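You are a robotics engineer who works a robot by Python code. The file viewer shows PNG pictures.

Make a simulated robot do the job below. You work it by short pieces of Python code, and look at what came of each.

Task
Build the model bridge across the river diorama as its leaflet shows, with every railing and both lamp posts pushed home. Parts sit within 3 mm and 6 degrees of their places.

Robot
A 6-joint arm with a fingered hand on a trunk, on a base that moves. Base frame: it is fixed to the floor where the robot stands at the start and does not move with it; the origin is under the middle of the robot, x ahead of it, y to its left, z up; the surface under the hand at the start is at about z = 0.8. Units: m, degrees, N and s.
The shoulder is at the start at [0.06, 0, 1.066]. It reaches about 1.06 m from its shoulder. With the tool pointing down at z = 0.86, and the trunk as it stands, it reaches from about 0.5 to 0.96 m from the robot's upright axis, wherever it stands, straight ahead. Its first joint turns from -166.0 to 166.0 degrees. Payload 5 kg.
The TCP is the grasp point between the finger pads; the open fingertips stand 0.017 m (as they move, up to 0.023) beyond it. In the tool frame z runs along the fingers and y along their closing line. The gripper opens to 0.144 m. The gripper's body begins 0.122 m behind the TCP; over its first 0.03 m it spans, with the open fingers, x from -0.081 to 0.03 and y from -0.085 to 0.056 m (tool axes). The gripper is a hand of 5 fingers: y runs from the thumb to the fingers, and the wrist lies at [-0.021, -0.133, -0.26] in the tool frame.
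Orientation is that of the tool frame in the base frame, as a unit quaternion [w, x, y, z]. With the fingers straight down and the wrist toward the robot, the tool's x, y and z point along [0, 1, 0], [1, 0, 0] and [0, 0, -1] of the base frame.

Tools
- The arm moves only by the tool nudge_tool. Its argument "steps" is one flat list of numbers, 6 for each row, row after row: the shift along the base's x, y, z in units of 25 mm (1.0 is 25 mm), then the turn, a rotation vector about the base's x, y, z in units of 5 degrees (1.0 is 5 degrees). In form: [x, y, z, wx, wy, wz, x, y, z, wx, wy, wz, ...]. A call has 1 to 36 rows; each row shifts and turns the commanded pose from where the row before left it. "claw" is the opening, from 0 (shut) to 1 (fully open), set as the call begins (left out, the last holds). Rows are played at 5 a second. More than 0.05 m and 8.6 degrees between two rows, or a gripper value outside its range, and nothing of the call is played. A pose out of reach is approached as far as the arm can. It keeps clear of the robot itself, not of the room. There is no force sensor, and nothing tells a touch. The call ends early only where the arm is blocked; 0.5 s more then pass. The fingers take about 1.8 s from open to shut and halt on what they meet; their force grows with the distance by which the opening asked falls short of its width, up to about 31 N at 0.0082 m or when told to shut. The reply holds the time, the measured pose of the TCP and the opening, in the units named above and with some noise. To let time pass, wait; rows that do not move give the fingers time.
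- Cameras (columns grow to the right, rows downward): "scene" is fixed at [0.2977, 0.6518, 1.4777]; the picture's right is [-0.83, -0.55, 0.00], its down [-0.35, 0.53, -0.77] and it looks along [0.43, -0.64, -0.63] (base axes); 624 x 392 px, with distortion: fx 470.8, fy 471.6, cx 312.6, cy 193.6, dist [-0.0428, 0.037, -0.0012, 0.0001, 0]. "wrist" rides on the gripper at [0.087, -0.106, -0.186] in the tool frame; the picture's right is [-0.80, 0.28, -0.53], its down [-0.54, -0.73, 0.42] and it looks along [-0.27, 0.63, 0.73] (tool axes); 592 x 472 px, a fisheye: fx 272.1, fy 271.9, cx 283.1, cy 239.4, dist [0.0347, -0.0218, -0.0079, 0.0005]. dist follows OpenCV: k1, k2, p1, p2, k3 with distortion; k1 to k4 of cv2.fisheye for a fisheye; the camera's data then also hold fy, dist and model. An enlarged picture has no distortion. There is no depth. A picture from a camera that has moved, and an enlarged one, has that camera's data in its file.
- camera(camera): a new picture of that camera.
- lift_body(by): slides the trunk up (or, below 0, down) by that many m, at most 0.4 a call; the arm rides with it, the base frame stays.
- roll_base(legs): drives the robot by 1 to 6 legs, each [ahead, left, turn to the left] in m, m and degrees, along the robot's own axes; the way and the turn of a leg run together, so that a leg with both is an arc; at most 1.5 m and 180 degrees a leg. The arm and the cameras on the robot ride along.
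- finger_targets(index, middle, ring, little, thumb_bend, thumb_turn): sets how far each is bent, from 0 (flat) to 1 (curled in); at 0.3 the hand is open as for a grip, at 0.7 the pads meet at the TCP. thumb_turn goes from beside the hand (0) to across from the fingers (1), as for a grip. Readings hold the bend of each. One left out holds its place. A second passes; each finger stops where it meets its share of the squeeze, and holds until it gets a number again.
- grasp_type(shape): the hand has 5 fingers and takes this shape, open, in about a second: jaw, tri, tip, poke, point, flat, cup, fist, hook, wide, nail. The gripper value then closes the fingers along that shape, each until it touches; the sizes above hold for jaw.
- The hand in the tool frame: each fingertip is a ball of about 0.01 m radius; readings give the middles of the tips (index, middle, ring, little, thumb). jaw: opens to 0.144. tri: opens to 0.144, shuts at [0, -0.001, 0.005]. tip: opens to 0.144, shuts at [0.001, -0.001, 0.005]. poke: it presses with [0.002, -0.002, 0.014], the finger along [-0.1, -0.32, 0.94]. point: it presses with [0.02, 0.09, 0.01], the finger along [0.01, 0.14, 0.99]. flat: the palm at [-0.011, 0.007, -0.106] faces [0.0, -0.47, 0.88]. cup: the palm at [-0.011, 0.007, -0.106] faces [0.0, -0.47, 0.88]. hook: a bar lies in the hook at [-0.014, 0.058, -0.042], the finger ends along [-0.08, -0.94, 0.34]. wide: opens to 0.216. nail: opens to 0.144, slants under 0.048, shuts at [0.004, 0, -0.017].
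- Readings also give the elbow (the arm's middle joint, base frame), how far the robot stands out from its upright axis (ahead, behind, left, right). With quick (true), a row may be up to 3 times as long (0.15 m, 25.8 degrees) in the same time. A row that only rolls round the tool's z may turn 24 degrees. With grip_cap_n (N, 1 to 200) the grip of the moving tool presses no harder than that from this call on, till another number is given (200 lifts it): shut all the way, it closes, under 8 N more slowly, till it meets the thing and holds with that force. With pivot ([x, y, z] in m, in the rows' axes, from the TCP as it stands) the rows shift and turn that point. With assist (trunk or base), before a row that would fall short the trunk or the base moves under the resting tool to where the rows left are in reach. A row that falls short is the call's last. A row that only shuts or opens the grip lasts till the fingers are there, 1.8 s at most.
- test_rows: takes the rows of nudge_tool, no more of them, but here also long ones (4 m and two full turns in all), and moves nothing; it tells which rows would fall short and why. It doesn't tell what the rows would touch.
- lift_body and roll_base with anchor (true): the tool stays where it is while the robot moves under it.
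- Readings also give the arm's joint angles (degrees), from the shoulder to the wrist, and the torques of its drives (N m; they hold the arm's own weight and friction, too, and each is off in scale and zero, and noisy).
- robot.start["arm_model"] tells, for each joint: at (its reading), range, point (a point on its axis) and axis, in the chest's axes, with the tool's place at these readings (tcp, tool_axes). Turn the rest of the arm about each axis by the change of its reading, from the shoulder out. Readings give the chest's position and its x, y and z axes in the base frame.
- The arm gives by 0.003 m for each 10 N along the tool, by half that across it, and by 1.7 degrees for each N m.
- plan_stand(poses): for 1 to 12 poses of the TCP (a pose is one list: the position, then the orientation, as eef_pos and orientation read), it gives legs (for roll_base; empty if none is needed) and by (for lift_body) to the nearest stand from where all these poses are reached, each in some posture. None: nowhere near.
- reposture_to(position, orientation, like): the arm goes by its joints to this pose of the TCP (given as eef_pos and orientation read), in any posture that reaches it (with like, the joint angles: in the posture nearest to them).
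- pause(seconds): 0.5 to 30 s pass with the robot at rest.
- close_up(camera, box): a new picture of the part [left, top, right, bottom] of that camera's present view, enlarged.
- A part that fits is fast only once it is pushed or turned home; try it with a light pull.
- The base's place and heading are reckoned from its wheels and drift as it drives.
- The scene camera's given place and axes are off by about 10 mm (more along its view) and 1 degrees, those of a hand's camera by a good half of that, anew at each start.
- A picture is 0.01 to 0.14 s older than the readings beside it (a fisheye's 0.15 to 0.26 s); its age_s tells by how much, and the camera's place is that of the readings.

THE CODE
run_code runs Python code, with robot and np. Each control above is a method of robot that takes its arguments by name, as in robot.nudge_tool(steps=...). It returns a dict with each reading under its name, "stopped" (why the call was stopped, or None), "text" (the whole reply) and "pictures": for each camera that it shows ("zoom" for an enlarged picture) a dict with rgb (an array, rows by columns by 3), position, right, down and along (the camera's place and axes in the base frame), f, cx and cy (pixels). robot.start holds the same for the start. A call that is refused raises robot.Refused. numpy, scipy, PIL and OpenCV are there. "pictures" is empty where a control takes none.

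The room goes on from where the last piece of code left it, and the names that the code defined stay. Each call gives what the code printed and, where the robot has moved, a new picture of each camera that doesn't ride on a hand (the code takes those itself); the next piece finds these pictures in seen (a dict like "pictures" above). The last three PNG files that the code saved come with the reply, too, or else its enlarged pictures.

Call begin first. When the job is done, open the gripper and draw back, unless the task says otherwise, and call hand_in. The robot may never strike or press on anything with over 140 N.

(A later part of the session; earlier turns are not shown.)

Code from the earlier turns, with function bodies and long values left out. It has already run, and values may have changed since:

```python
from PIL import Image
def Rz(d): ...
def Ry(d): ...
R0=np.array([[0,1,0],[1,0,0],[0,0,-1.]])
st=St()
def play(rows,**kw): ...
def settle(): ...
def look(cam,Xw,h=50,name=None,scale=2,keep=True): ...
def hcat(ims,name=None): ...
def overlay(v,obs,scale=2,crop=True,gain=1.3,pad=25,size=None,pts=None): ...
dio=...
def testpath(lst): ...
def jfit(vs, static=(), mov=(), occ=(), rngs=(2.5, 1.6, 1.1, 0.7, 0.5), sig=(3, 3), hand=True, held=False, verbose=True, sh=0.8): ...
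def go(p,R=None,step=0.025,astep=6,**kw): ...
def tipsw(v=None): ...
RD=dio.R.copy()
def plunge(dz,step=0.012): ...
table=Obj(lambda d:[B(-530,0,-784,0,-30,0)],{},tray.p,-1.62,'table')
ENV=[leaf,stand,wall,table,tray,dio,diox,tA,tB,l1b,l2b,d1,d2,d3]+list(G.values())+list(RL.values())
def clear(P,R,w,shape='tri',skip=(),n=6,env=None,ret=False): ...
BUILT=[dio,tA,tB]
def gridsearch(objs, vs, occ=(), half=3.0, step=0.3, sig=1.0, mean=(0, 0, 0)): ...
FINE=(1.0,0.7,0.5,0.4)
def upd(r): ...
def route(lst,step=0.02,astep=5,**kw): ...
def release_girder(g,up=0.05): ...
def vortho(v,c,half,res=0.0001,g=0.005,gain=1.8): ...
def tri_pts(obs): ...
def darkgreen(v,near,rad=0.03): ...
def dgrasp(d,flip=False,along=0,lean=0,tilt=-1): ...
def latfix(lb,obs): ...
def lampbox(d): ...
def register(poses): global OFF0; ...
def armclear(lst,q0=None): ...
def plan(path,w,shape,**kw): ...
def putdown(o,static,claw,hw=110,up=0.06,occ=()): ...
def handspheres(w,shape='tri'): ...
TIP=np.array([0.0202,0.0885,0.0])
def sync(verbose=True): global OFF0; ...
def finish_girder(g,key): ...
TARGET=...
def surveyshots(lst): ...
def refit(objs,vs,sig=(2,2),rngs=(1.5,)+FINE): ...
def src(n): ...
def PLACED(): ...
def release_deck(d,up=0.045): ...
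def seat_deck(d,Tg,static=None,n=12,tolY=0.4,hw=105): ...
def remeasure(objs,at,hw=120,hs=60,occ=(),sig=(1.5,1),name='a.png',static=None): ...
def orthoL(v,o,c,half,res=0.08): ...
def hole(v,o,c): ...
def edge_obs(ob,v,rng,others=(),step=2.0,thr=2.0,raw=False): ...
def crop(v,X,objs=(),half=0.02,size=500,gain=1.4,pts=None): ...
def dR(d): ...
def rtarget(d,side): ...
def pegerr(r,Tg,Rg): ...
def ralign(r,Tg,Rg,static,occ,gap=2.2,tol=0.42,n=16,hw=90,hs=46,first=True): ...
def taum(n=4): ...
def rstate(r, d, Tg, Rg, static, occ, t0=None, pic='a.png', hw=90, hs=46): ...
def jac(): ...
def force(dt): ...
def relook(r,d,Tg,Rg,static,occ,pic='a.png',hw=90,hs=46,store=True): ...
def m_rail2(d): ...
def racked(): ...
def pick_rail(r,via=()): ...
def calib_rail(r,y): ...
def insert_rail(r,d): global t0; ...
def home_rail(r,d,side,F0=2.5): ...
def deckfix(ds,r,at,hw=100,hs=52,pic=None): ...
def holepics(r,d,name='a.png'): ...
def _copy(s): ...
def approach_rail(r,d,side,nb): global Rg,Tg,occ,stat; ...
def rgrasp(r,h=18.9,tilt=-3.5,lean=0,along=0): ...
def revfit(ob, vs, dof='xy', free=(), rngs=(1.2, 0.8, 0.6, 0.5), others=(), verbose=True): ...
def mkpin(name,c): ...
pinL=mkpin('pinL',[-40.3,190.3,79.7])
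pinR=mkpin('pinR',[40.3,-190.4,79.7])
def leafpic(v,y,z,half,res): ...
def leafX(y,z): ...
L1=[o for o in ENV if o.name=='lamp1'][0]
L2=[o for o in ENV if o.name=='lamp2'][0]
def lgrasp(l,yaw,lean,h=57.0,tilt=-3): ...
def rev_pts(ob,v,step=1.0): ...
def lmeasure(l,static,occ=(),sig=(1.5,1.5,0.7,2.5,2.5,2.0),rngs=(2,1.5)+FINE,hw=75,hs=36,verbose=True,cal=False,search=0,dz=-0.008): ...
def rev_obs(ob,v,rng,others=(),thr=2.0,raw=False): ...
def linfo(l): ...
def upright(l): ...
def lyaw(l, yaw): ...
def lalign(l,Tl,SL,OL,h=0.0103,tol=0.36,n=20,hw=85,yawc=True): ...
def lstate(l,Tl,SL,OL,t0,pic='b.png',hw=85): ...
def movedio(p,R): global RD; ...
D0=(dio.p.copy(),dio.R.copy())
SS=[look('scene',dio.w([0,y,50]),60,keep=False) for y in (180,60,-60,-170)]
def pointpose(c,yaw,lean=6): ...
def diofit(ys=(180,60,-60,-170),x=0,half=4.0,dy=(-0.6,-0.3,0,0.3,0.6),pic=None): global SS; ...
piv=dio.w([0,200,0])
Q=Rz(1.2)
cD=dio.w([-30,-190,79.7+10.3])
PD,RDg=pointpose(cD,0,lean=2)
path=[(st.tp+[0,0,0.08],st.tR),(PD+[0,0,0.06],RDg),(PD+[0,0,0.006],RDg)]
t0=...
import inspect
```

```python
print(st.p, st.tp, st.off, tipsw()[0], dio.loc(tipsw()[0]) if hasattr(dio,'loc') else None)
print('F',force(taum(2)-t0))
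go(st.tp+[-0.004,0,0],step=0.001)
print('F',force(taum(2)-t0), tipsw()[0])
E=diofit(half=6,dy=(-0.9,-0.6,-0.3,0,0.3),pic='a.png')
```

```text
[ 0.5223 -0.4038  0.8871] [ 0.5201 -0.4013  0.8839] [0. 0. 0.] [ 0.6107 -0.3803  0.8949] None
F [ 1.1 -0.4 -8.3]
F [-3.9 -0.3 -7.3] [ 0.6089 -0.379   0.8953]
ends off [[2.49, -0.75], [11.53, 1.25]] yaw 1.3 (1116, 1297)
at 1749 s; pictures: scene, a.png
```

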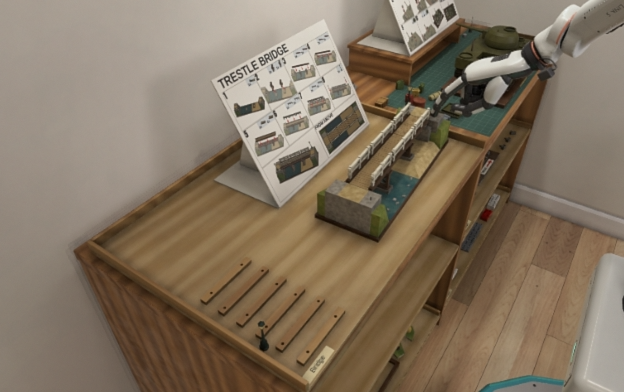

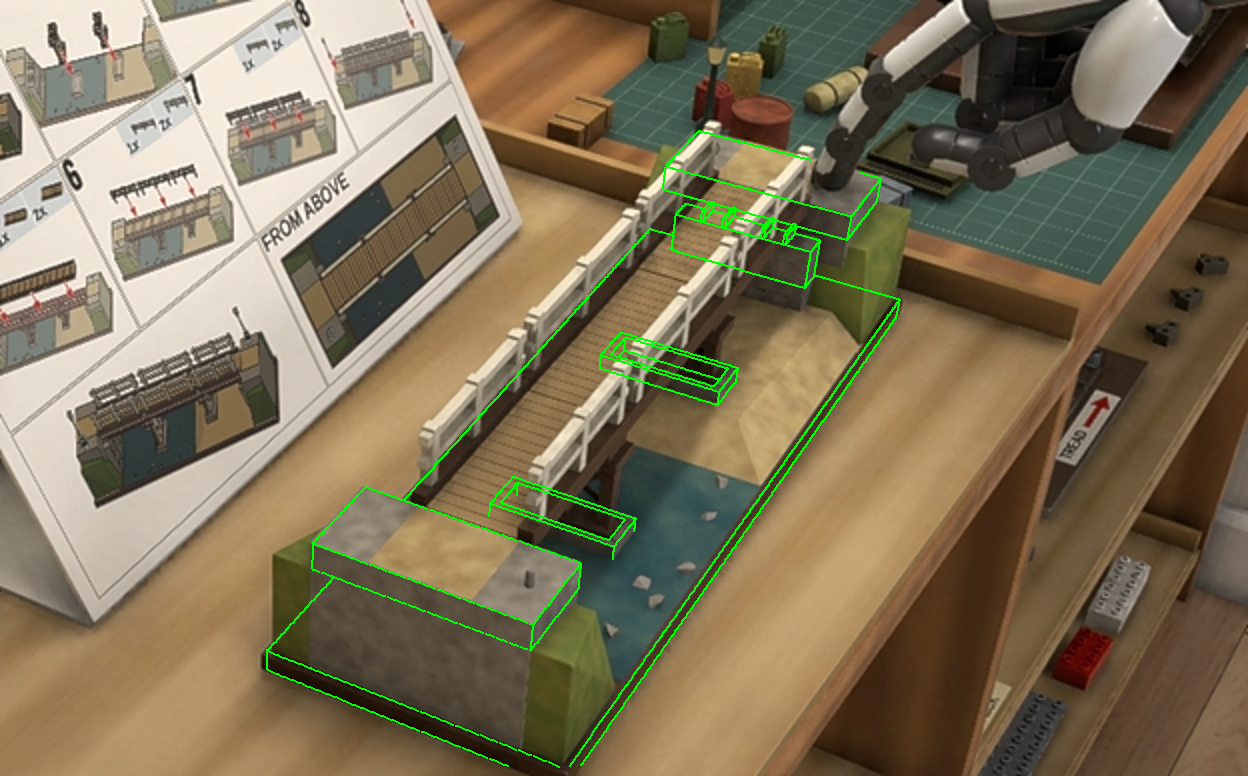

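```python
go(st.tp+[-0.004,0,-0.0005],step=0.001)
print('F',force(taum(2)-t0), tipsw()[0])
E=diofit(half=6,dy=(-0.9,-0.6,-0.3,0,0.3),pic='a.png')
```

```text
F [-5.9 -1.1 -9. ] [ 0.603  -0.3806  0.8952]
no edges
Traceback (most recent call last):
  File "code194", line 3, in <module>
    E=diofit(half=6,dy=(-0.9,-0.6,-0.3,0,0.3),pic='a.png')
  File "code190", line 8, in diofit
    f=jfit(SS,[],[tmp],oc,(1.5,)+FINE,sig=(3,3,0.005,0.005,0.005,1),verbose=False); q=f['q']['dio:s']
                                                                                      ~^^^^^
TypeError: 'NoneType' object is not subscriptable
at 1752 s; pictures: scene, 3018_zoom.png, 3019_zoom.png, 3020_zoom.png
```

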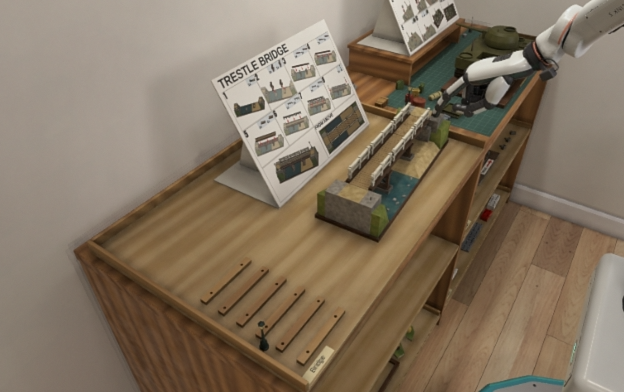

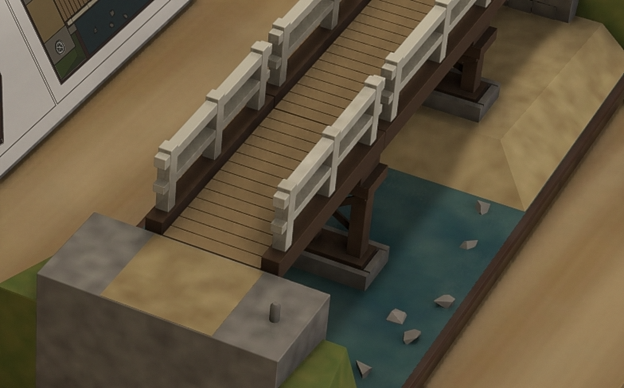

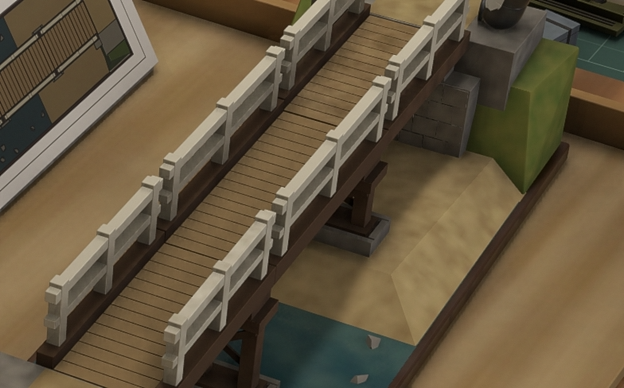

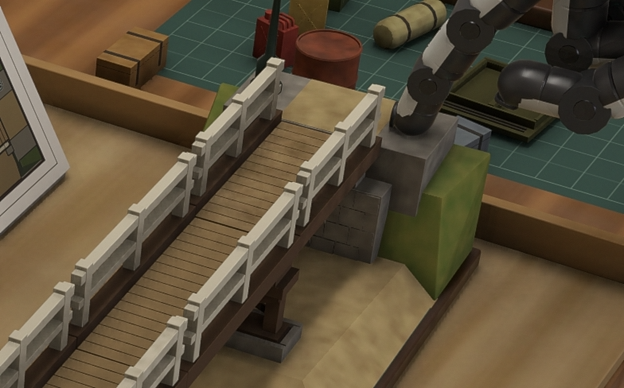

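```python
print(dio.p, dio.ypr())
def diofit(ys=(180,60,-60,-170),x=0,half=4.0,dy=(-0.6,-0.3,0,0.3,0.6),pic=None):
    global SS
    SS=[look('scene',dio.w([x,y,40]),60,keep=False) for y in ys]; best=None; p0,R0_=dio.p.copy(),dio.R.copy()
    for a in dy:
        movedio(p0,Rz(a)@R0_); oc=[o for o in BUILT if o is not dio]
        t=gridsearch([dio],SS,oc,half,half/8,sig=20); movedio(p0+t*[1,1,0]/1000,Rz(a)@R0_); tmp=dio.copy()
        f=jfit(SS,[],[tmp],oc,(1.5,)+FINE,sig=(3,3,0.005,0.005,0.005,1),verbose=False)
        if f is None: continue
        q=f['q']['dio:s']
        if best is None or q[0]>best[0]: best=(q[0],q[1],tmp.p.copy(),tmp.ypr()[0])
    if best is None: movedio(p0,R0_); print('no fit'); return None
    movedio(best[2],Rz(best[3])); E=np.array([dio.w([0,y,0])-(D0[0]+D0[1]@[0,y/1000,0]) for y in (200,-200)])*1000
    print('ends off',np.round(E[:,:2],2).tolist(),'yaw',round(dio.ypr()[0]-0.32,2),best[:2])
    if pic: overlay(look('scene',dio.w([0,0,50]),130,keep=False),[dio],crop=False,scale=2).save(pic)
    return E
movedio(D0[0]+[0.006,0,0],Rz(0.32+1.0))
E=diofit(half=5,dy=(-0.6,-0.3,0,0.3),pic='a.png')
```

```text
[ 0.6405 -0.1883  0.808 ] [1.3194 0.     0.    ]
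no edges
no edges
no edges
no edges
no fit
at 1752 s; pictures: 3023_zoom.png, 3024_zoom.png, 3025_zoom.png
```

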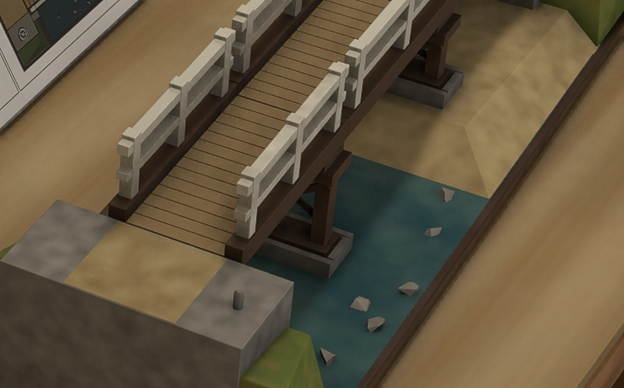

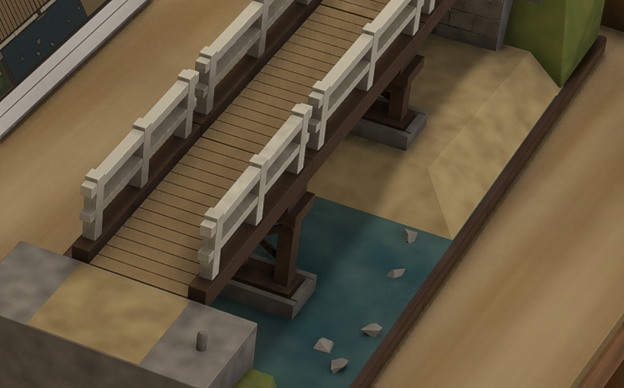

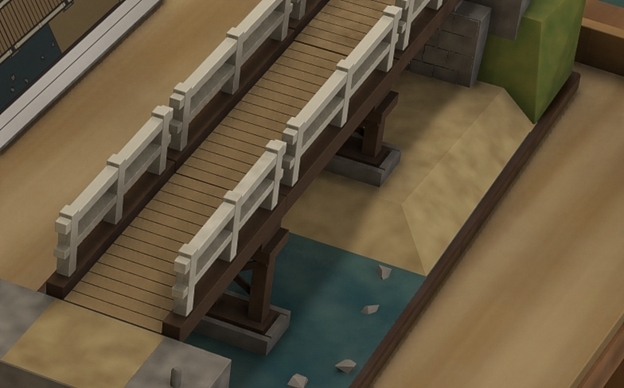

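```python
print(dio.R, np.linalg.svd(dio.R)[1])
Ri=np.linalg.inv(dio.R)
allo=list(set(BUILT+[pinL,pinR]+[o for o in ENV if o.name=='diox']))
for o in sorted(allo,key=lambda o:o.name):
    print(o.name, np.round(Ri@(o.p-dio.p)*1000,2), np.round(np.linalg.svd(Ri@o.R)[1],4))
```

```text
[[0. 0. 0.]
 [0. 0. 0.]
 [0. 0. 0.]] [0. 0. 0.]
Traceback (most recent call last):
  File "code196", line 2, in <module>
    Ri=np.linalg.inv(dio.R)
numpy.linalg.LinAlgError: Singular matrix
at 1752 s; pictures: none, as the robot has not moved
```

```python
print([o.name for o in BUILT]); print([o.name for o in ENV])
print(D0)
for k,v in TARGET.items(): print(k, type(v), v if not hasattr(v,'p') else (v.p,v.ypr()))
for o in allo if 'allo' in globals() else BUILT: print(o.name,o.p,np.abs(o.R).max())
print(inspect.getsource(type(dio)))
```

```text
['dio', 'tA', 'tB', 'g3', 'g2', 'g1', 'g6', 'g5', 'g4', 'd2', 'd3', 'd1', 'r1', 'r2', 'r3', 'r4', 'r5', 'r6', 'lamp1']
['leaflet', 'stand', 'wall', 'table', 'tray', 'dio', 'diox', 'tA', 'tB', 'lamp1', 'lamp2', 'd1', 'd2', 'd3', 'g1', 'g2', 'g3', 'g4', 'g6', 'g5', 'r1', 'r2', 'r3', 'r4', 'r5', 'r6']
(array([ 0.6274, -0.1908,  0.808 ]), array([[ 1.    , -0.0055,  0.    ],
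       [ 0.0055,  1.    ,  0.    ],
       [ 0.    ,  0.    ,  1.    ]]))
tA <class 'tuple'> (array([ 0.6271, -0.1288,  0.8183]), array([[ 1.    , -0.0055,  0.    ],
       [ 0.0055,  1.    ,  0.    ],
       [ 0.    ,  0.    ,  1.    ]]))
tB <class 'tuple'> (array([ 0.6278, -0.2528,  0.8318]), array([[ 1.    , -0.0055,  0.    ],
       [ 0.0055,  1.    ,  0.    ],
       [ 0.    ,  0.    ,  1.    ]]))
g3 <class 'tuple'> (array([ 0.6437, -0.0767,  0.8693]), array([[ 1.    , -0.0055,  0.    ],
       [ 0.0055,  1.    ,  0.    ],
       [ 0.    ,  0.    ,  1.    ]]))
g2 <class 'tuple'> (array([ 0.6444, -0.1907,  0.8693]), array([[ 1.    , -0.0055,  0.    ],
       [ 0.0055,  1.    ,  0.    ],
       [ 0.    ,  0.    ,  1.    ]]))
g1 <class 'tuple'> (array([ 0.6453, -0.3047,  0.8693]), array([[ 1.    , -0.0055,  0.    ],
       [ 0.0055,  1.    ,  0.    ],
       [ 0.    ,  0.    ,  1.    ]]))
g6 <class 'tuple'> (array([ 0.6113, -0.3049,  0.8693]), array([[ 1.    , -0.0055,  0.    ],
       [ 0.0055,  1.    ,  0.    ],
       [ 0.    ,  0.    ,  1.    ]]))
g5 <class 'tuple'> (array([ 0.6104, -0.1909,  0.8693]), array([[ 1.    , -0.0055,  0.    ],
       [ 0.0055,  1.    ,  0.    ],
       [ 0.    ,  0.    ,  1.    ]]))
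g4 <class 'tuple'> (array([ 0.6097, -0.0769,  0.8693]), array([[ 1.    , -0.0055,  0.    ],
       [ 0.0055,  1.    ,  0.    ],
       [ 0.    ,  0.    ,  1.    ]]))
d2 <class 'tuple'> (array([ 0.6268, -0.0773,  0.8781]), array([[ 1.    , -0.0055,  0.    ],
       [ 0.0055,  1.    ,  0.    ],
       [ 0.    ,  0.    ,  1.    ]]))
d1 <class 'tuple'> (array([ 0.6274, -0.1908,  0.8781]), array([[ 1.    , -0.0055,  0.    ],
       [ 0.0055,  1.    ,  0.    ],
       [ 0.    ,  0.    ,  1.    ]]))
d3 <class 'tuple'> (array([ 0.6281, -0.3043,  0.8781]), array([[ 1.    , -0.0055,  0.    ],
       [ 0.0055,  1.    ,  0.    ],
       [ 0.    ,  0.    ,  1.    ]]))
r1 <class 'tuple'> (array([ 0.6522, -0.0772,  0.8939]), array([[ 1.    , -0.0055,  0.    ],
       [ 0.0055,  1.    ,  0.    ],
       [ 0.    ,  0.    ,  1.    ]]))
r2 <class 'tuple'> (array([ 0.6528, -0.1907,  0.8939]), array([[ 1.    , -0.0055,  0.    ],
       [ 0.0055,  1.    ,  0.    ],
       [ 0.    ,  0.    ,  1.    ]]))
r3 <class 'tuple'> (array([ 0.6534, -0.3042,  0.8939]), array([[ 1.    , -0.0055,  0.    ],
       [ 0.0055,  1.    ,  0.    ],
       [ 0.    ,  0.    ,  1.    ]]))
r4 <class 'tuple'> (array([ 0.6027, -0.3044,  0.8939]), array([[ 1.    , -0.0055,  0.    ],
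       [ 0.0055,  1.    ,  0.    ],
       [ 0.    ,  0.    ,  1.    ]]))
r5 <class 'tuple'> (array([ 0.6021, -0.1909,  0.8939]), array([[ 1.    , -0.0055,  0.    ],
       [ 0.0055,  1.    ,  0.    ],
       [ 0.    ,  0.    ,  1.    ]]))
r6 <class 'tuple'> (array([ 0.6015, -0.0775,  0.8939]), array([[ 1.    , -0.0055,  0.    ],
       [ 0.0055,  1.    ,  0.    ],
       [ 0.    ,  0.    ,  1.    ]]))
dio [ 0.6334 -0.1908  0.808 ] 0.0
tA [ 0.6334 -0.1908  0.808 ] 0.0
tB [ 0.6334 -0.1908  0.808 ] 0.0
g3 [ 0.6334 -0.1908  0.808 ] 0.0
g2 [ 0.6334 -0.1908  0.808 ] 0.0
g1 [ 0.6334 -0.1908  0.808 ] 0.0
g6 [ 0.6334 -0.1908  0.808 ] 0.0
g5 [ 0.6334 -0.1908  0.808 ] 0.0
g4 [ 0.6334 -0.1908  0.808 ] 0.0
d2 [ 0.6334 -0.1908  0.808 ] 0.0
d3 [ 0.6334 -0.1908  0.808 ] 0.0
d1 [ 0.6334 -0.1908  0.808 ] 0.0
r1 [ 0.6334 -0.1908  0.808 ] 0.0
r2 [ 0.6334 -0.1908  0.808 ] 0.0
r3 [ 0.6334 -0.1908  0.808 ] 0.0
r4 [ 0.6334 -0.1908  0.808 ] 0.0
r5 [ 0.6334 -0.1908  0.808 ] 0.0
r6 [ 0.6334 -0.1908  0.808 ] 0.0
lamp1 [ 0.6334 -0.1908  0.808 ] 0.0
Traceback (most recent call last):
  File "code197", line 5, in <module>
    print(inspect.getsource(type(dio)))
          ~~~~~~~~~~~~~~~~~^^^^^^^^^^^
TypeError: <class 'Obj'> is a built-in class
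at 1752 s; pictures: none, as the robot has not moved
```

```python
from scipy.spatial.transform import Rotation as Rot_
def orth(M):
    u,s,vt=np.linalg.svd(M); return u@vt
byname={o.name:o for o in ENV}
dio.p=D0[0].copy(); dio.R=D0[1].copy()
for o in BUILT:
    if o.name in TARGET: o.p=TARGET[o.name][0].copy(); o.R=TARGET[o.name][1].copy()
byname['diox'].p=dio.p.copy(); byname['diox'].R=dio.R.copy()
pinL.p=dio.w([-40.35,190.3,79.7]); pinL.R=dio.R.copy(); pinR.p=dio.w([40.2,-190.2,79.7]); pinR.R=dio.R.copy()
L1.p=pinR.p.copy(); L1.R=dio.R.copy()
NOM={o.name:(dio.R.T@(o.p-dio.p),dio.R.T@o.R) for o in BUILT}
def movedio(p,R):
    global RD
    R=orth(R); Q=orth(R@dio.R.T); p0=dio.p.copy(); p=np.array(p,float)
    for o in set(BUILT+[pinL,pinR]+[o for o in ENV if o.name=='diox']):
        o.p=p+Q@(o.p-p0); o.R=orth(Q@o.R)
    RD=dio.R.copy()
print([ (o.name,o is byname.get(o.name)) for o in BUILT])
print(L2.p, L2.ypr())
movedio(D0[0]+[0.006,0,0],Rz(0.32+1.0))
E=diofit(half=5,dy=(-0.6,-0.3,0,0.3),pic='a.png')
overlay(look('scene',dio.w([0,0,50]),130,keep=False),BUILT+[pinL,pinR,byname['diox']],crop=False,scale=2).save('b.png')
```

```text
[('dio', True), ('tA', True), ('tB', True), ('g3', True), ('g2', True), ('g1', True), ('g6', True), ('g5', True), ('g4', True), ('d2', True), ('d3', True), ('d1', True), ('r1', True), ('r2', True), ('r3', True), ('r4', True), ('r5', True), ('r6', True), ('lamp1', True)]
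[0.6021 0.3341 0.808 ] [0. 0. 0.]
ends off [[2.46, 0.17], [11.5, 0.32]] yaw 1.29 (1135, 1336)
at 1752 s; pictures: a.png, b.png
```

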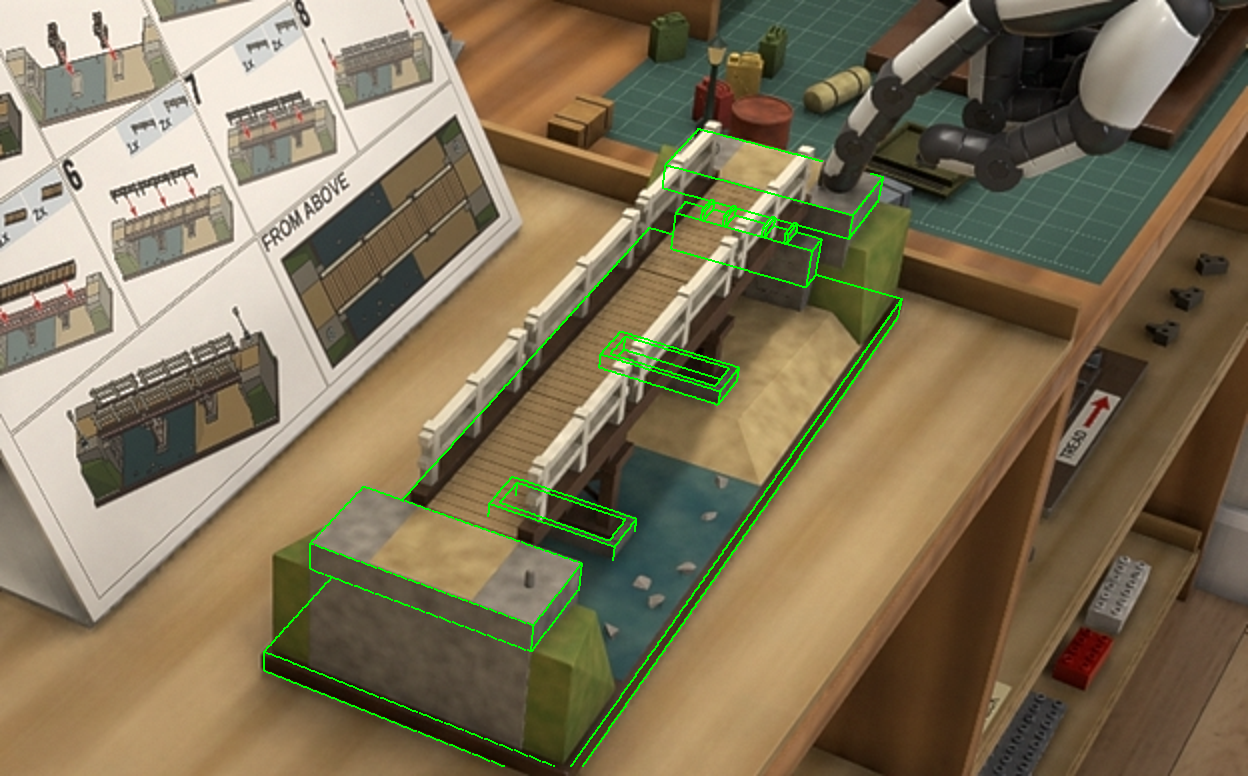

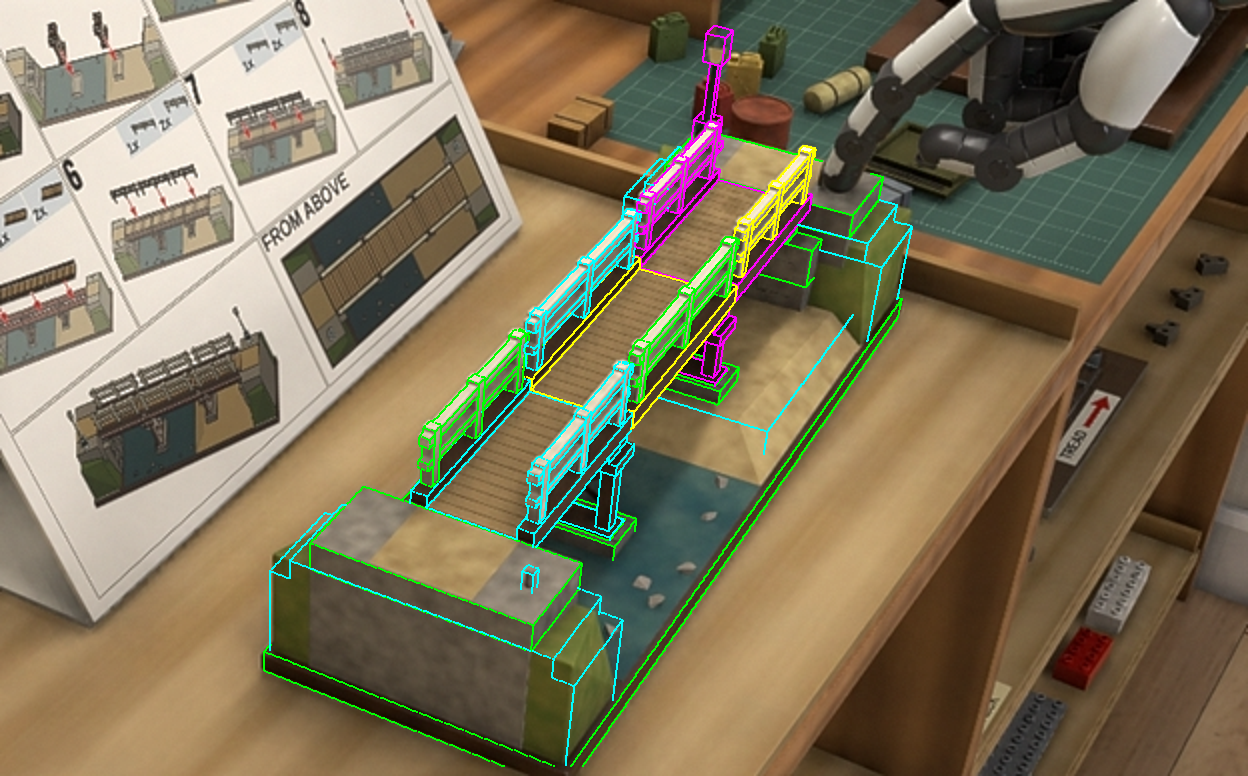

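```python
go(st.tp+[0.002,0,0.006],step=0.003); go(st.tp+[0,0,0.05],step=0.015)
print(st.p)
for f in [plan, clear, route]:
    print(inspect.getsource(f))
print(byname['diox'].__dict__.keys()); print(np.round(np.array(byname['diox'].boxes)*1000,1) if hasattr(byname['diox'],'boxes') else None)
print(np.round(np.array(dio.boxes)*1000,1)[:4])
```

```text
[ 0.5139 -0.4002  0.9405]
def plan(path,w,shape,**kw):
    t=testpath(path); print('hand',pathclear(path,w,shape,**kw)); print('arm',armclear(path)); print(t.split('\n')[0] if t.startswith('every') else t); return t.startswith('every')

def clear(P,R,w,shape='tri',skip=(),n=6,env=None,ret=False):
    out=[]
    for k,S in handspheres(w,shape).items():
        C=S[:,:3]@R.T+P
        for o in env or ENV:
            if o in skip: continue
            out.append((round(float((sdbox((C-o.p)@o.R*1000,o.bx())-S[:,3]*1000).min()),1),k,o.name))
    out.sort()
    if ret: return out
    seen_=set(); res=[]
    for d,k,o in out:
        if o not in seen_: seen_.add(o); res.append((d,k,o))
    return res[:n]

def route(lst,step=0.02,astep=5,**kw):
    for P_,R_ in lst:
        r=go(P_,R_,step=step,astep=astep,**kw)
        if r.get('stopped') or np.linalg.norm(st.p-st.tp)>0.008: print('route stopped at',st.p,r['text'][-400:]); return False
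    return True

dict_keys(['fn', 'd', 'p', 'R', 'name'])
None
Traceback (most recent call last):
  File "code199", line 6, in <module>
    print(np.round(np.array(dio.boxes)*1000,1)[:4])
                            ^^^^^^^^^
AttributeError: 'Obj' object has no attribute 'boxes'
at 1754 s; pictures: scene
```

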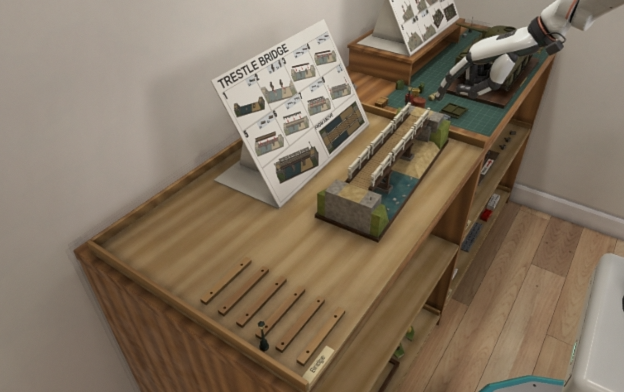

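```python
print(np.round(np.array(byname['diox'].bx()),1)); print(np.round(np.array(dio.bx()),1)[:5])
print(np.round(np.array(byname['tray'].bx()),1),byname['tray'].p); print(np.round(np.array(byname['table'].bx()),1),byname['table'].p)
print(TIP)
v=look('scene',dio.w([30,-230,40]),90,keep=False); Image.fromarray(v['rgb']).resize((1248,784),Image.LANCZOS).save('a.png')
r=robot.camera(camera='wrist'); Image.fromarray(r['pictures']['wrist']['rgb']).resize((1184,944),Image.LANCZOS).save('b.png')
```

```text
[[ -72.   163.     0.    72.   211.    56. ]
 [ -72.  -211.     0.    72.  -163.    56. ]
 [ -62.   165.     0.    62.   211.    66. ]
 [ -62.  -211.     0.    62.  -165.    66. ]
 [ -62.  -165.     0.    62.   -40.    24. ]
 [ -42.5  188.    79.   -37.5  193.    89. ]
 [  37.5 -193.    79.    42.5 -188.    89. ]]
[[-51.9 165.   65.7  51.9 211.2  79.7]
 [-38.  151.3  39.3  38.  165.   61.3]
 [ 22.3 152.   61.3  24.  165.   66.8]
 [ 10.  152.   61.3  11.7 165.   66.8]
 [-11.7 152.   61.3 -10.  165.   66.8]]
[[   0.  -784.1    0.     7.5    0.    21.2]
 [-500.     0.     0.     7.5    7.5   21.2]
 [-500.  -791.6    0.     7.5 -784.1   21.2]] [1.0227 0.3403 0.808 ]
[[-530. -784.  -30.    0.    0.    0.]] [1.0227 0.3403 0.808 ]
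[0.0202 0.0885 0.    ]
at 1754 s; pictures: a.png, b.png
```

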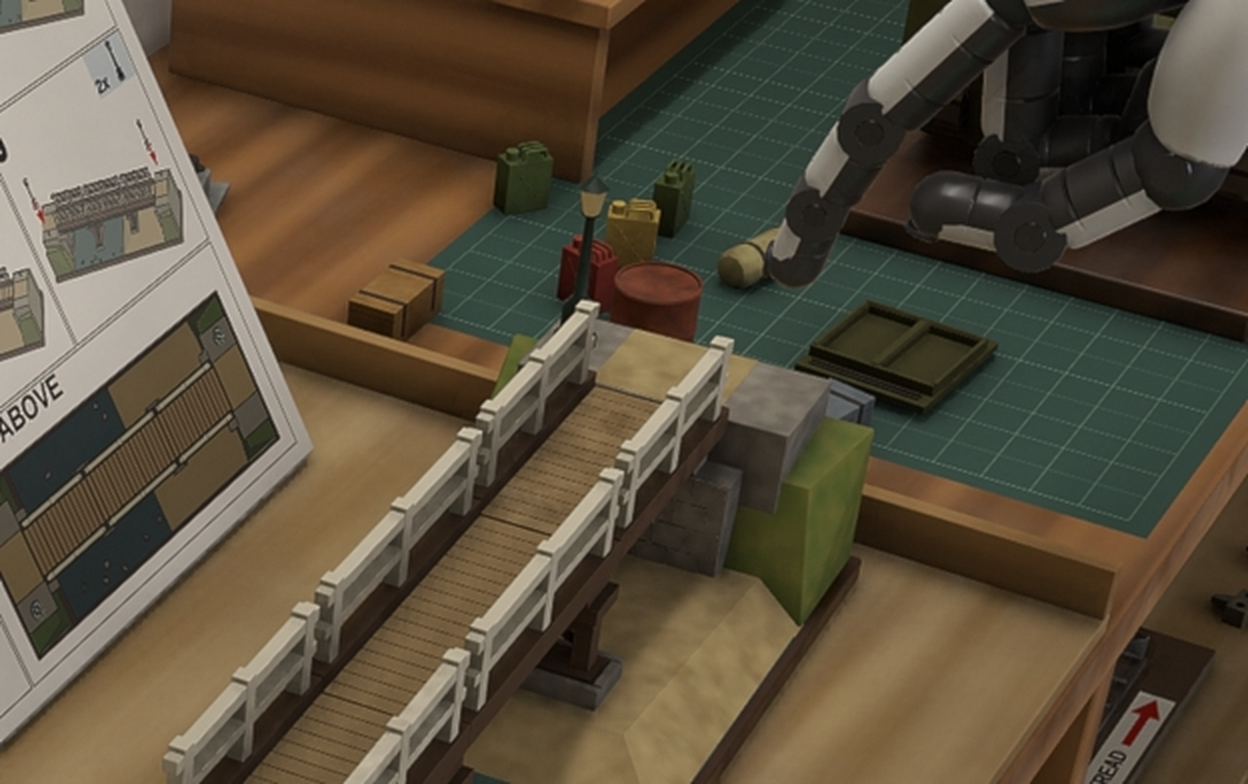

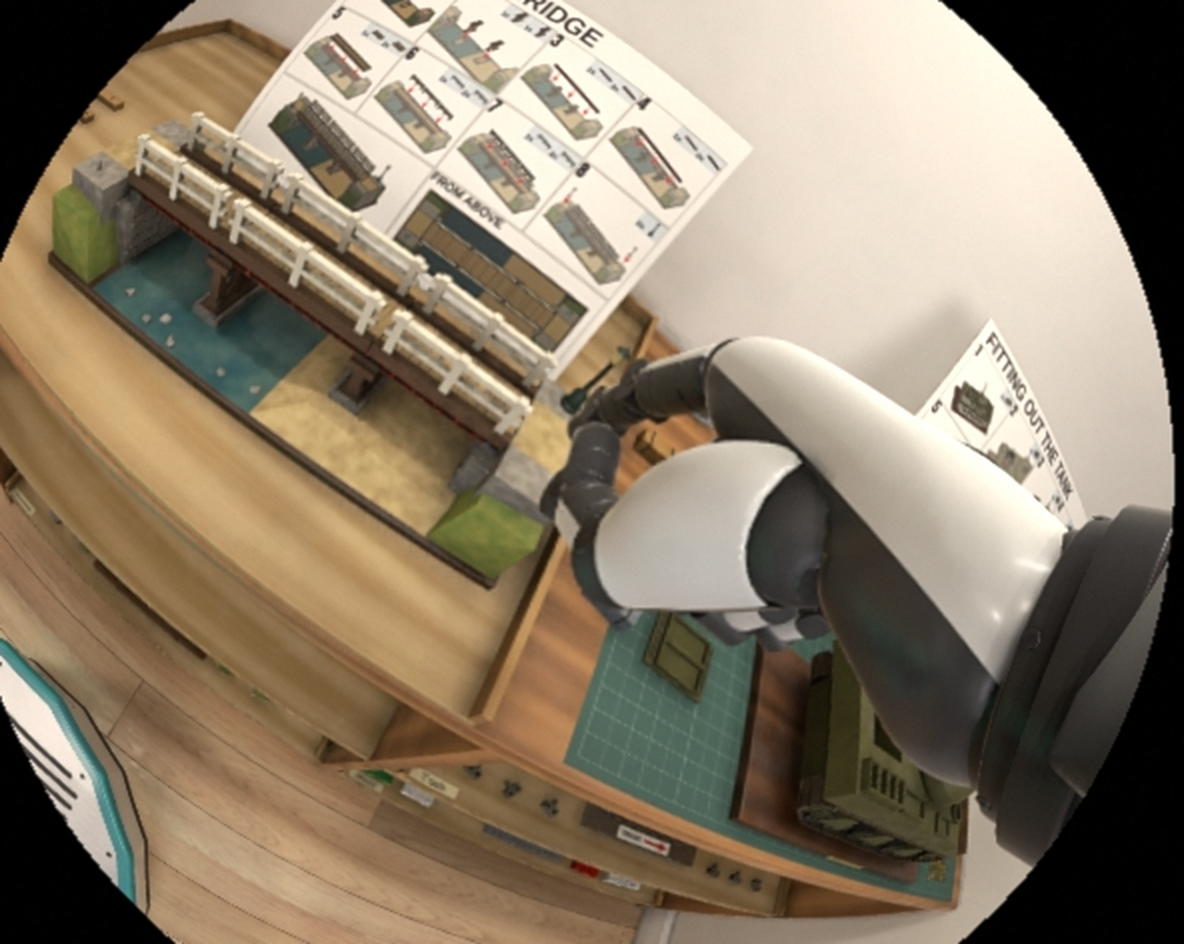

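```python
c=dio.w([72+10.3,-196,48])
for yaw in (20,30,45,60,75,90):
    for lean in (-10,0,10):
        P,R=pointpose(c,yaw,lean)
        cl=clear(P,R,0.02,'point',skip=[table],ret=True)
        cl=[x for x in cl if not (x[1]=='index' and x[2] in('diox',))]
        s=set(); res=[]
        for d,k,o in cl:
            if o not in s: s.add(o); res.append((d,k,o))
        t=testpath([(P+[0,0,0.13],R),(P,R)])
        print(yaw,lean,np.round(P,3),res[:4],t[:25])
```

```text
20 -10 [ 0.647 -0.433  0.871] [(-3.8, 'thumb', 'lamp1'), (0.4, 'thumb', 'diox'), (2.4, 'thumb', 'dio'), (31.8, 'thumb', 'd3')] every row is in reach
fin
20 0 [ 0.646 -0.433  0.856] [(-4.7, 'thumb', 'dio'), (-2.9, 'thumb', 'lamp1'), (1.5, 'thumb', 'diox'), (31.2, 'thumb', 'd3')] every row is in reach
fin
20 10 [ 0.647 -0.433  0.841] [(-13.0, 'thumb', 'dio'), (-1.6, 'thumb', 'diox'), (-1.1, 'thumb', 'lamp1'), (32.2, 'thumb', 'd3')] every row is in reach
fin
30 -10 [ 0.657 -0.445  0.871] [(2.4, 'thumb', 'dio'), (2.6, 'thumb', 'lamp1'), (6.6, 'thumb', 'diox'), (38.2, 'thumb', 'd3')] every row is in reach
fin
30 0 [ 0.656 -0.446  0.856] [(-4.5, 'thumb', 'dio'), (4.4, 'thumb', 'lamp1'), (8.9, 'thumb', 'diox'), (39.0, 'thumb', 'd3')] every row is in reach
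fin
30 10 [ 0.657 -0.445  0.841] [(-6.4, 'thumb', 'dio'), (1.6, 'thumb', 'diox'), (7.2, 'thumb', 'lamp1'), (38.5, 'thumb', 'tray')] every row is in reach
fin
45 -10 [ 0.675 -0.46   0.871] [(4.1, 'thumb', 'dio'), (11.9, 'thumb', 'lamp1'), (16.1, 'thumb', 'diox'), (47.8, 'index', 'tray')] would fall short: row 3, 
45 0 [ 0.674 -0.461  0.856] [(2.5, 'thumb', 'dio'), (12.4, 'thumb', 'diox'), (14.5, 'thumb', 'lamp1'), (47.8, 'index', 'tray')] would fall short: row 3, 
45 10 [ 0.675 -0.46   0.841] [(5.0, 'thumb', 'dio'), (8.9, 'thumb', 'diox'), (16.8, 'index', 'lamp1'), (38.9, 'thumb', 'tray')] would fall short: row 3, 
60 -10 [ 0.696 -0.47   0.871] [(9.6, 'thumb', 'dio'), (19.6, 'thumb', 'diox'), (20.1, 'thumb', 'lamp1'), (47.9, 'index', 'tray')] would fall short: row 3, 
60 0 [ 0.695 -0.471  0.856] [(10.4, 'thumb', 'dio'), (17.6, 'thumb', 'diox'), (22.5, 'index', 'lamp1'), (47.9, 'index', 'tray')] would fall short: row 3, 
60 10 [ 0.696 -0.47   0.841] [(13.9, 'index', 'dio'), (17.0, 'thumb', 'diox'), (21.4, 'index', 'lamp1'), (41.5, 'thumb', 'tray')] would fall short: row 3, 
75 -10 [ 0.719 -0.474  0.871] [(16.9, 'thumb', 'dio'), (22.7, 'thumb', 'diox'), (25.8, 'index', 'lamp1'), (48.0, 'index', 'tray')] would fall short: row 3, 
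75 0 [ 0.719 -0.475  0.856] [(18.9, 'thumb', 'dio'), (22.2, 'thumb', 'diox'), (25.1, 'index', 'lamp1'), (48.0, 'index', 'tray')] would fall short: row 3, 
75 10 [ 0.719 -0.474  0.841] [(18.3, 'index', 'dio'), (23.0, 'thumb', 'diox'), (25.2, 'index', 'lamp1'), (42.9, 'thumb', 'tray')] would fall short: row 3, 
90 -10 [ 0.742 -0.471  0.871] [(21.6, 'index', 'dio'), (26.8, 'index', 'lamp1'), (26.9, 'thumb', 'diox'), (48.0, 'index', 'tray')] would fall short: row 3, 
90 0 [ 0.742 -0.473  0.856] [(21.6, 'index', 'dio'), (27.3, 'index', 'lamp1'), (27.3, 'thumb', 'diox'), (48.1, 'index', 'tray')] would fall short: row 3, 
90 10 [ 0.742 -0.471  0.841] [(21.5, 'index', 'dio'), (28.5, 'index', 'lamp1'), (28.7, 'thumb', 'diox'), (43.2, 'thumb', 'tray')] would fall short: row 3,
at 1754 s; pictures: scene
```

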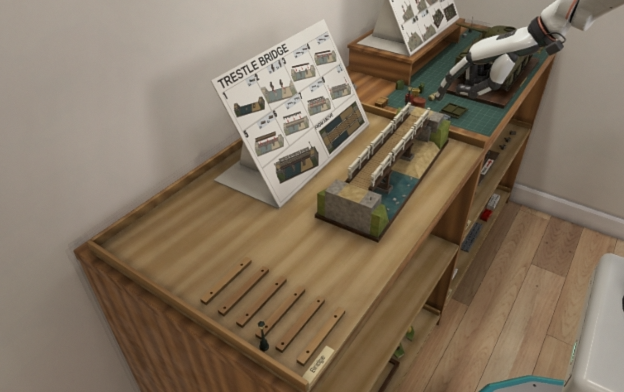

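```python
def hookpose(c,yaw,lean,tb):
    R=Ry(-tb)@Rz(yaw)@Ry(-lean)@R0; return np.array(c)-R@TIP,R
res_=[]
for yaw in (40,50,60,75):
    for lean in (-15,-5,5):
        for tb in (0,10,20,30):
            P,R=hookpose(c,yaw,lean,tb)
            cl=clear(P,R,0.02,'point',skip=[table],ret=True)
            cl=[x for x in cl if not (x[1]=='index' and x[2] in('diox',))]
            W=P+R@[-0.021,-0.133,-0.26]
            res_.append((yaw,lean,tb,round(float(np.linalg.norm(W-[0.06,0,1.066])),3),cl[0],[x for x in cl if x[2]=='lamp1'][0]))
for r in sorted(res_,key=lambda r:r[3]):
    if r[4][0]>5 and r[3]<0.80: print(r)
P,R=pointpose(c,45,0); print(testpath([(P+[0,0,0.13],R),(P,R)]))
P,R=pointpose(c,30,0); print(np.linalg.norm(P+R@[-0.021,-0.133,-0.26]-[0.06,0,1.066]))
```

```text
(60, -5, 20, 0.768, (5.9, 'thumb', 'dio'), (8.6, 'index', 'lamp1'))
(40, -15, 0, 0.776, (5.7, 'thumb', 'dio'), (7.4, 'thumb', 'lamp1'))
(50, 5, 10, 0.777, (6.1, 'thumb', 'dio'), (13.1, 'index', 'lamp1'))
(60, -5, 10, 0.799, (6.8, 'thumb', 'dio'), (17.0, 'index', 'lamp1'))
would fall short: row 3, 4, 5 (row 3: the arm is stretched; short by 0.029 m and 7.0 degrees; no clear posture reaches the last pose from here; it does with the base 0.071 m ahead and -0.071 to the left; it does with the tool turned by [-20.0, -22.0, -1.0] degrees about the base axes; with assist the robot looks for a place from which the rows are in reach)
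fingertips at the last pose, as now bent (base frame): [[0.722, -0.382, 0.858], [0.678, -0.479, 0.937], [0.69, -0.496, 0.945], [0.703, -0.509, 0.951], [0.686, -0.413, 0.895]]
0.7246394399193421
at 1754 s; pictures: scene
```

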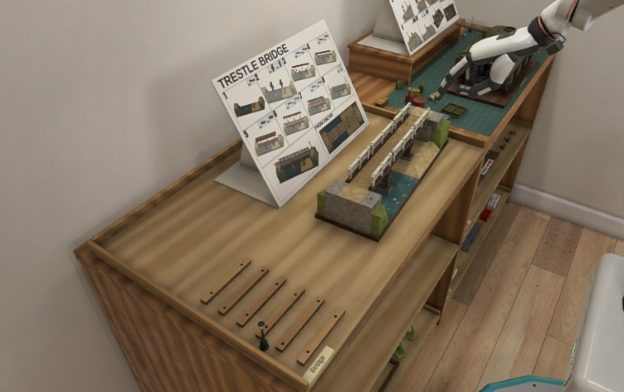

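```python
go(st.tp+[-0.01,0,0.09],step=0.02)
upd(robot.grasp_type(shape='tip')); play([[0]*6]*6,claw=0.2)
sync()
P,R=lgrasp(L2,0,0,53)
path=[([0.55,0.0,1.04],R0),([0.59,0.30,1.02],R),(P+[0,0,0.07],R)]
print(plan(path,0.03,'tip'))
for yaw in (-30,0,30,60,90):
    P_,R_=lgrasp(L2,yaw,0,53); print(yaw,clear(P_,R_,0.02,'tip',skip=[L2],n=3),testpath(path+[(P_+[0,0,0.05],R_),(P_,R_)])[:60])
```

```text
sync: cmd - my target [ 1.  -1.4 -0.4]
hand [(102.0, 'nailI', 'r6'), (110.3, 'nailI', 'r6'), (46.1, 'nailT', 'lamp2')]
arm [((445, 'leaflet'), 0.0, [4, -12, 124, -5, 36, -16]), ((433, 'leaflet'), 0.0, [-36, 8, 107, -49, 43, 50]), ((434, 'leaflet'), 0.0, [-38, 18, 107, -58, 37, 66])]
every row is in reach
True
-30 [(19.0, 'nailT', 'tray'), (39.8, 'nailT', 'table'), (242.1, 'little', 'dio')] every row is in reach
fingertips at the last pose, as now be
0 [(23.1, 'nailI', 'tray'), (39.8, 'nailT', 'table'), (242.5, 'little', 'dio')] every row is in reach
fingertips at the last pose, as now be
30 [(19.6, 'nailI', 'tray'), (39.8, 'nailT', 'table'), (252.6, 'palm', 'dio')] every row is in reach
fingertips at the last pose, as now be
60 [(19.4, 'nailI', 'tray'), (39.8, 'nailT', 'table'), (238.3, 'wrist', 'dio')] every row is in reach
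fingertips at the last pose, as now be
90 [(19.4, 'nailI', 'tray'), (39.8, 'nailT', 'table'), (231.9, 'wrist', 'dio')] every row is in reach
fingertips at the last pose, as now be
at 1760 s; pictures: scene
```

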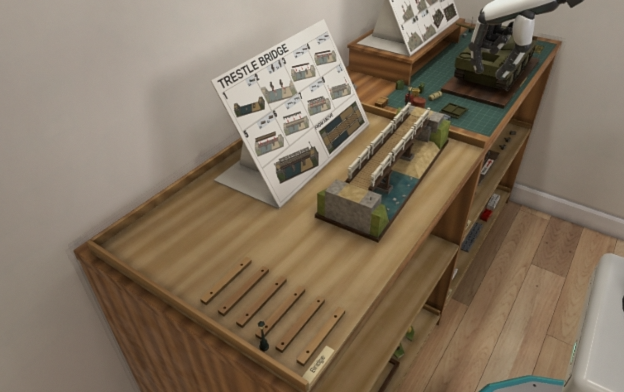

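```python
print(route(path,step=0.025,astep=5)); settle()
v=look('wrist',L2.p+[0,0,0.035],60,keep=False); s=look('scene',L2.p+[0,0,0.035],30,keep=False)
hcat([overlay(v,[L2],crop=False,scale=1.4),overlay(s,[L2],crop=False,scale=1.4)],'a.png')
hcat([crop(v,L2.p+[0,0,0.06],[],0.018,600),crop(s,L2.p+[0,0,0.06],[],0.018,600)],'b.png')
```

```text
True
at 1770 s; pictures: scene, a.png, b.png
```

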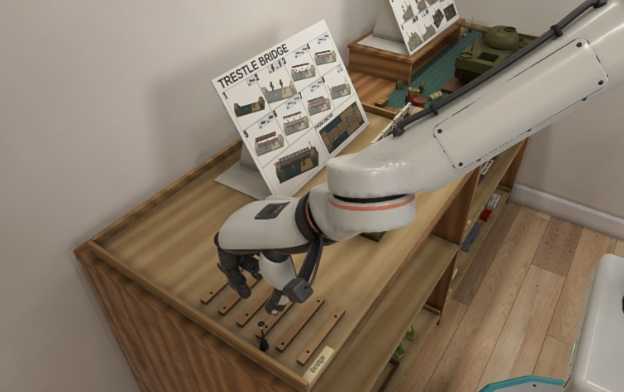

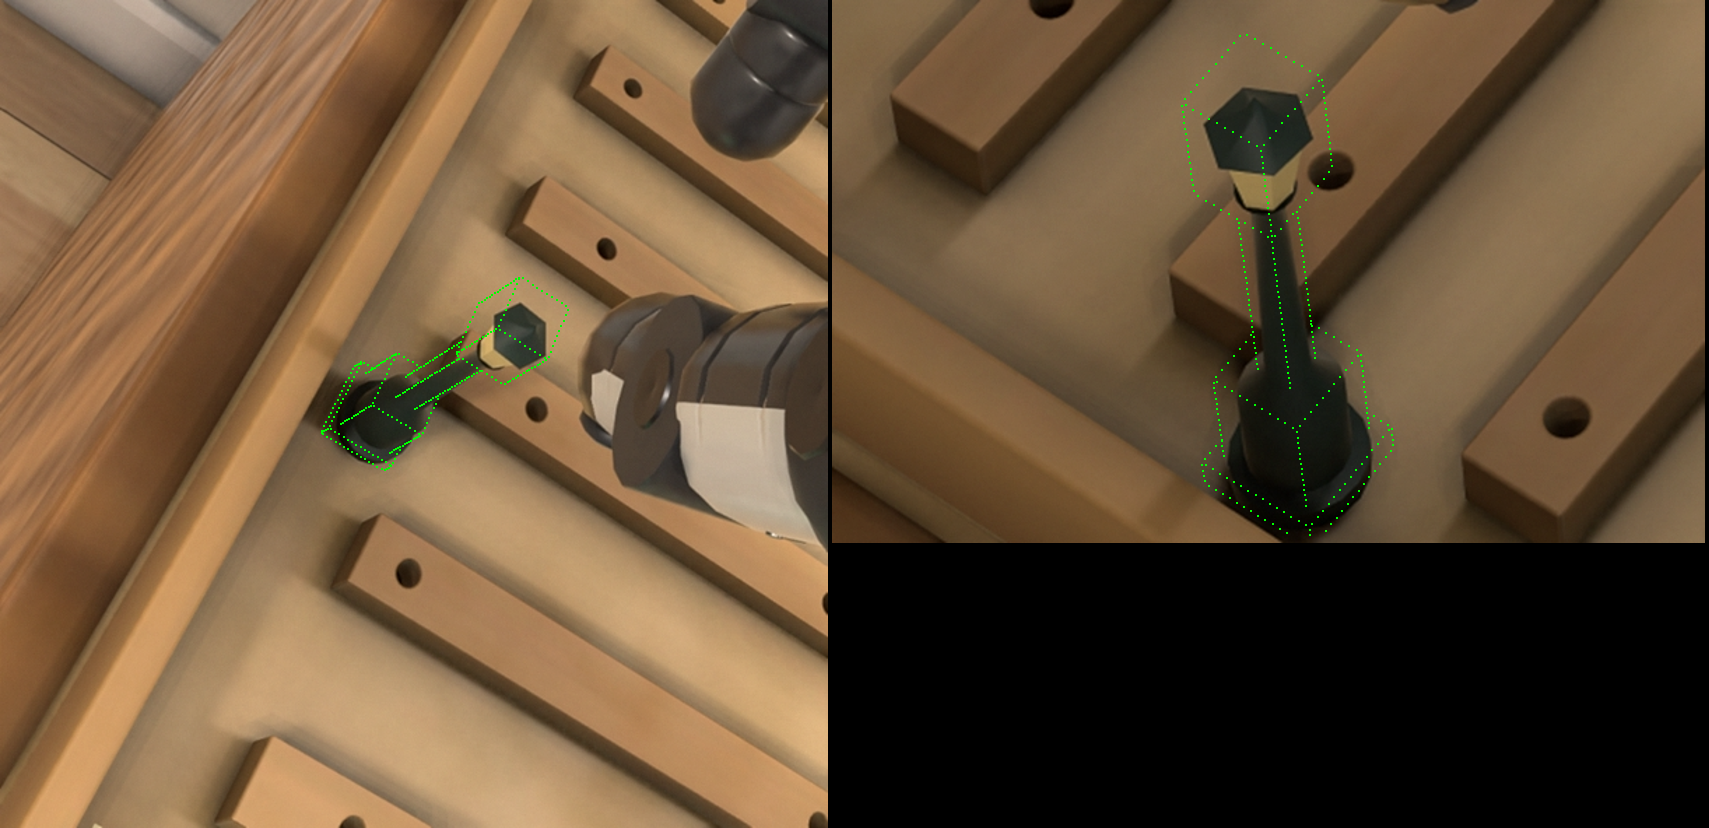

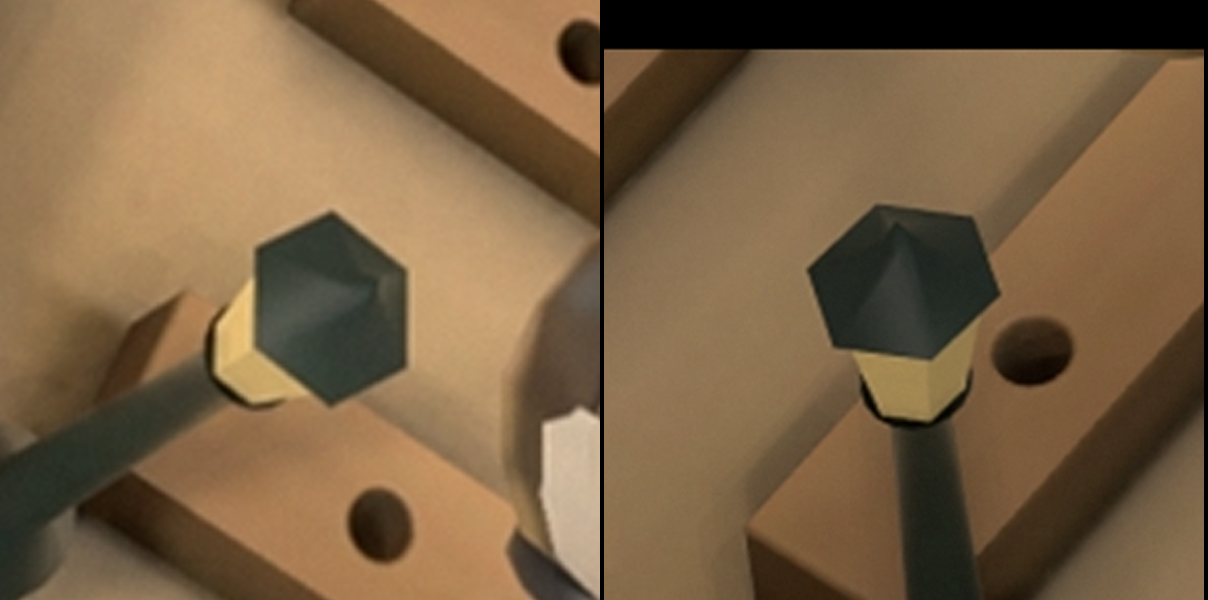

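```python
L2.usecap=False
f=jfit([v,s],[],[L2],[],(2,1.5)+FINE,sig=(3,3,0.005,0.005,0.005,0.005)); p2=L2.p.copy()
L2.usecap=True; out=[]
for a in range(0,60,10):
    L2.p=p2.copy(); L2.R=Rz(a); f=jfit([v,s],[],[L2],[],(1.5,)+FINE,sig=(0.5,0.5,0.005,0.005,0.005,10),verbose=False); out.append((sum(q[0] for q in f['q'].values()),a,round(L2.ypr()[0],1),L2.p.copy()))
for o in out: print(o)
b=max(out,key=lambda o:o[0]); L2.p=b[3]; L2.R=Rz(b[2])
hcat([crop(v,L2.p+[0,0,0.035],[L2],0.04,700),crop(s,L2.p+[0,0,0.035],[L2],0.04,700)],'b.png')
```

```text
hand [ 0.36  1.17 -0.22] sd [0.34 0.27 0.7 ] {'lamp2:w': [113, 153], 'lamp2:s': [118, 153]}
   lamp2 p=[601.9  334.03 808.  ] yaw,ry,rx=[-0.  0. -0.] sd [0.15 0.17 0.   0.   0.   0.  ]
(310, 0, np.float64(22.4), array([0.6017, 0.3342, 0.808 ]))
(312, 10, np.float64(23.0), array([0.6017, 0.3342, 0.808 ]))
(312, 20, np.float64(23.5), array([0.6017, 0.3342, 0.808 ]))
(309, 30, np.float64(24.0), array([0.6017, 0.3342, 0.808 ]))
(308, 40, np.float64(24.6), array([0.6017, 0.3342, 0.808 ]))
(310, 50, np.float64(25.3), array([0.6017, 0.3342, 0.808 ]))
at 1770 s; pictures: b.png
```

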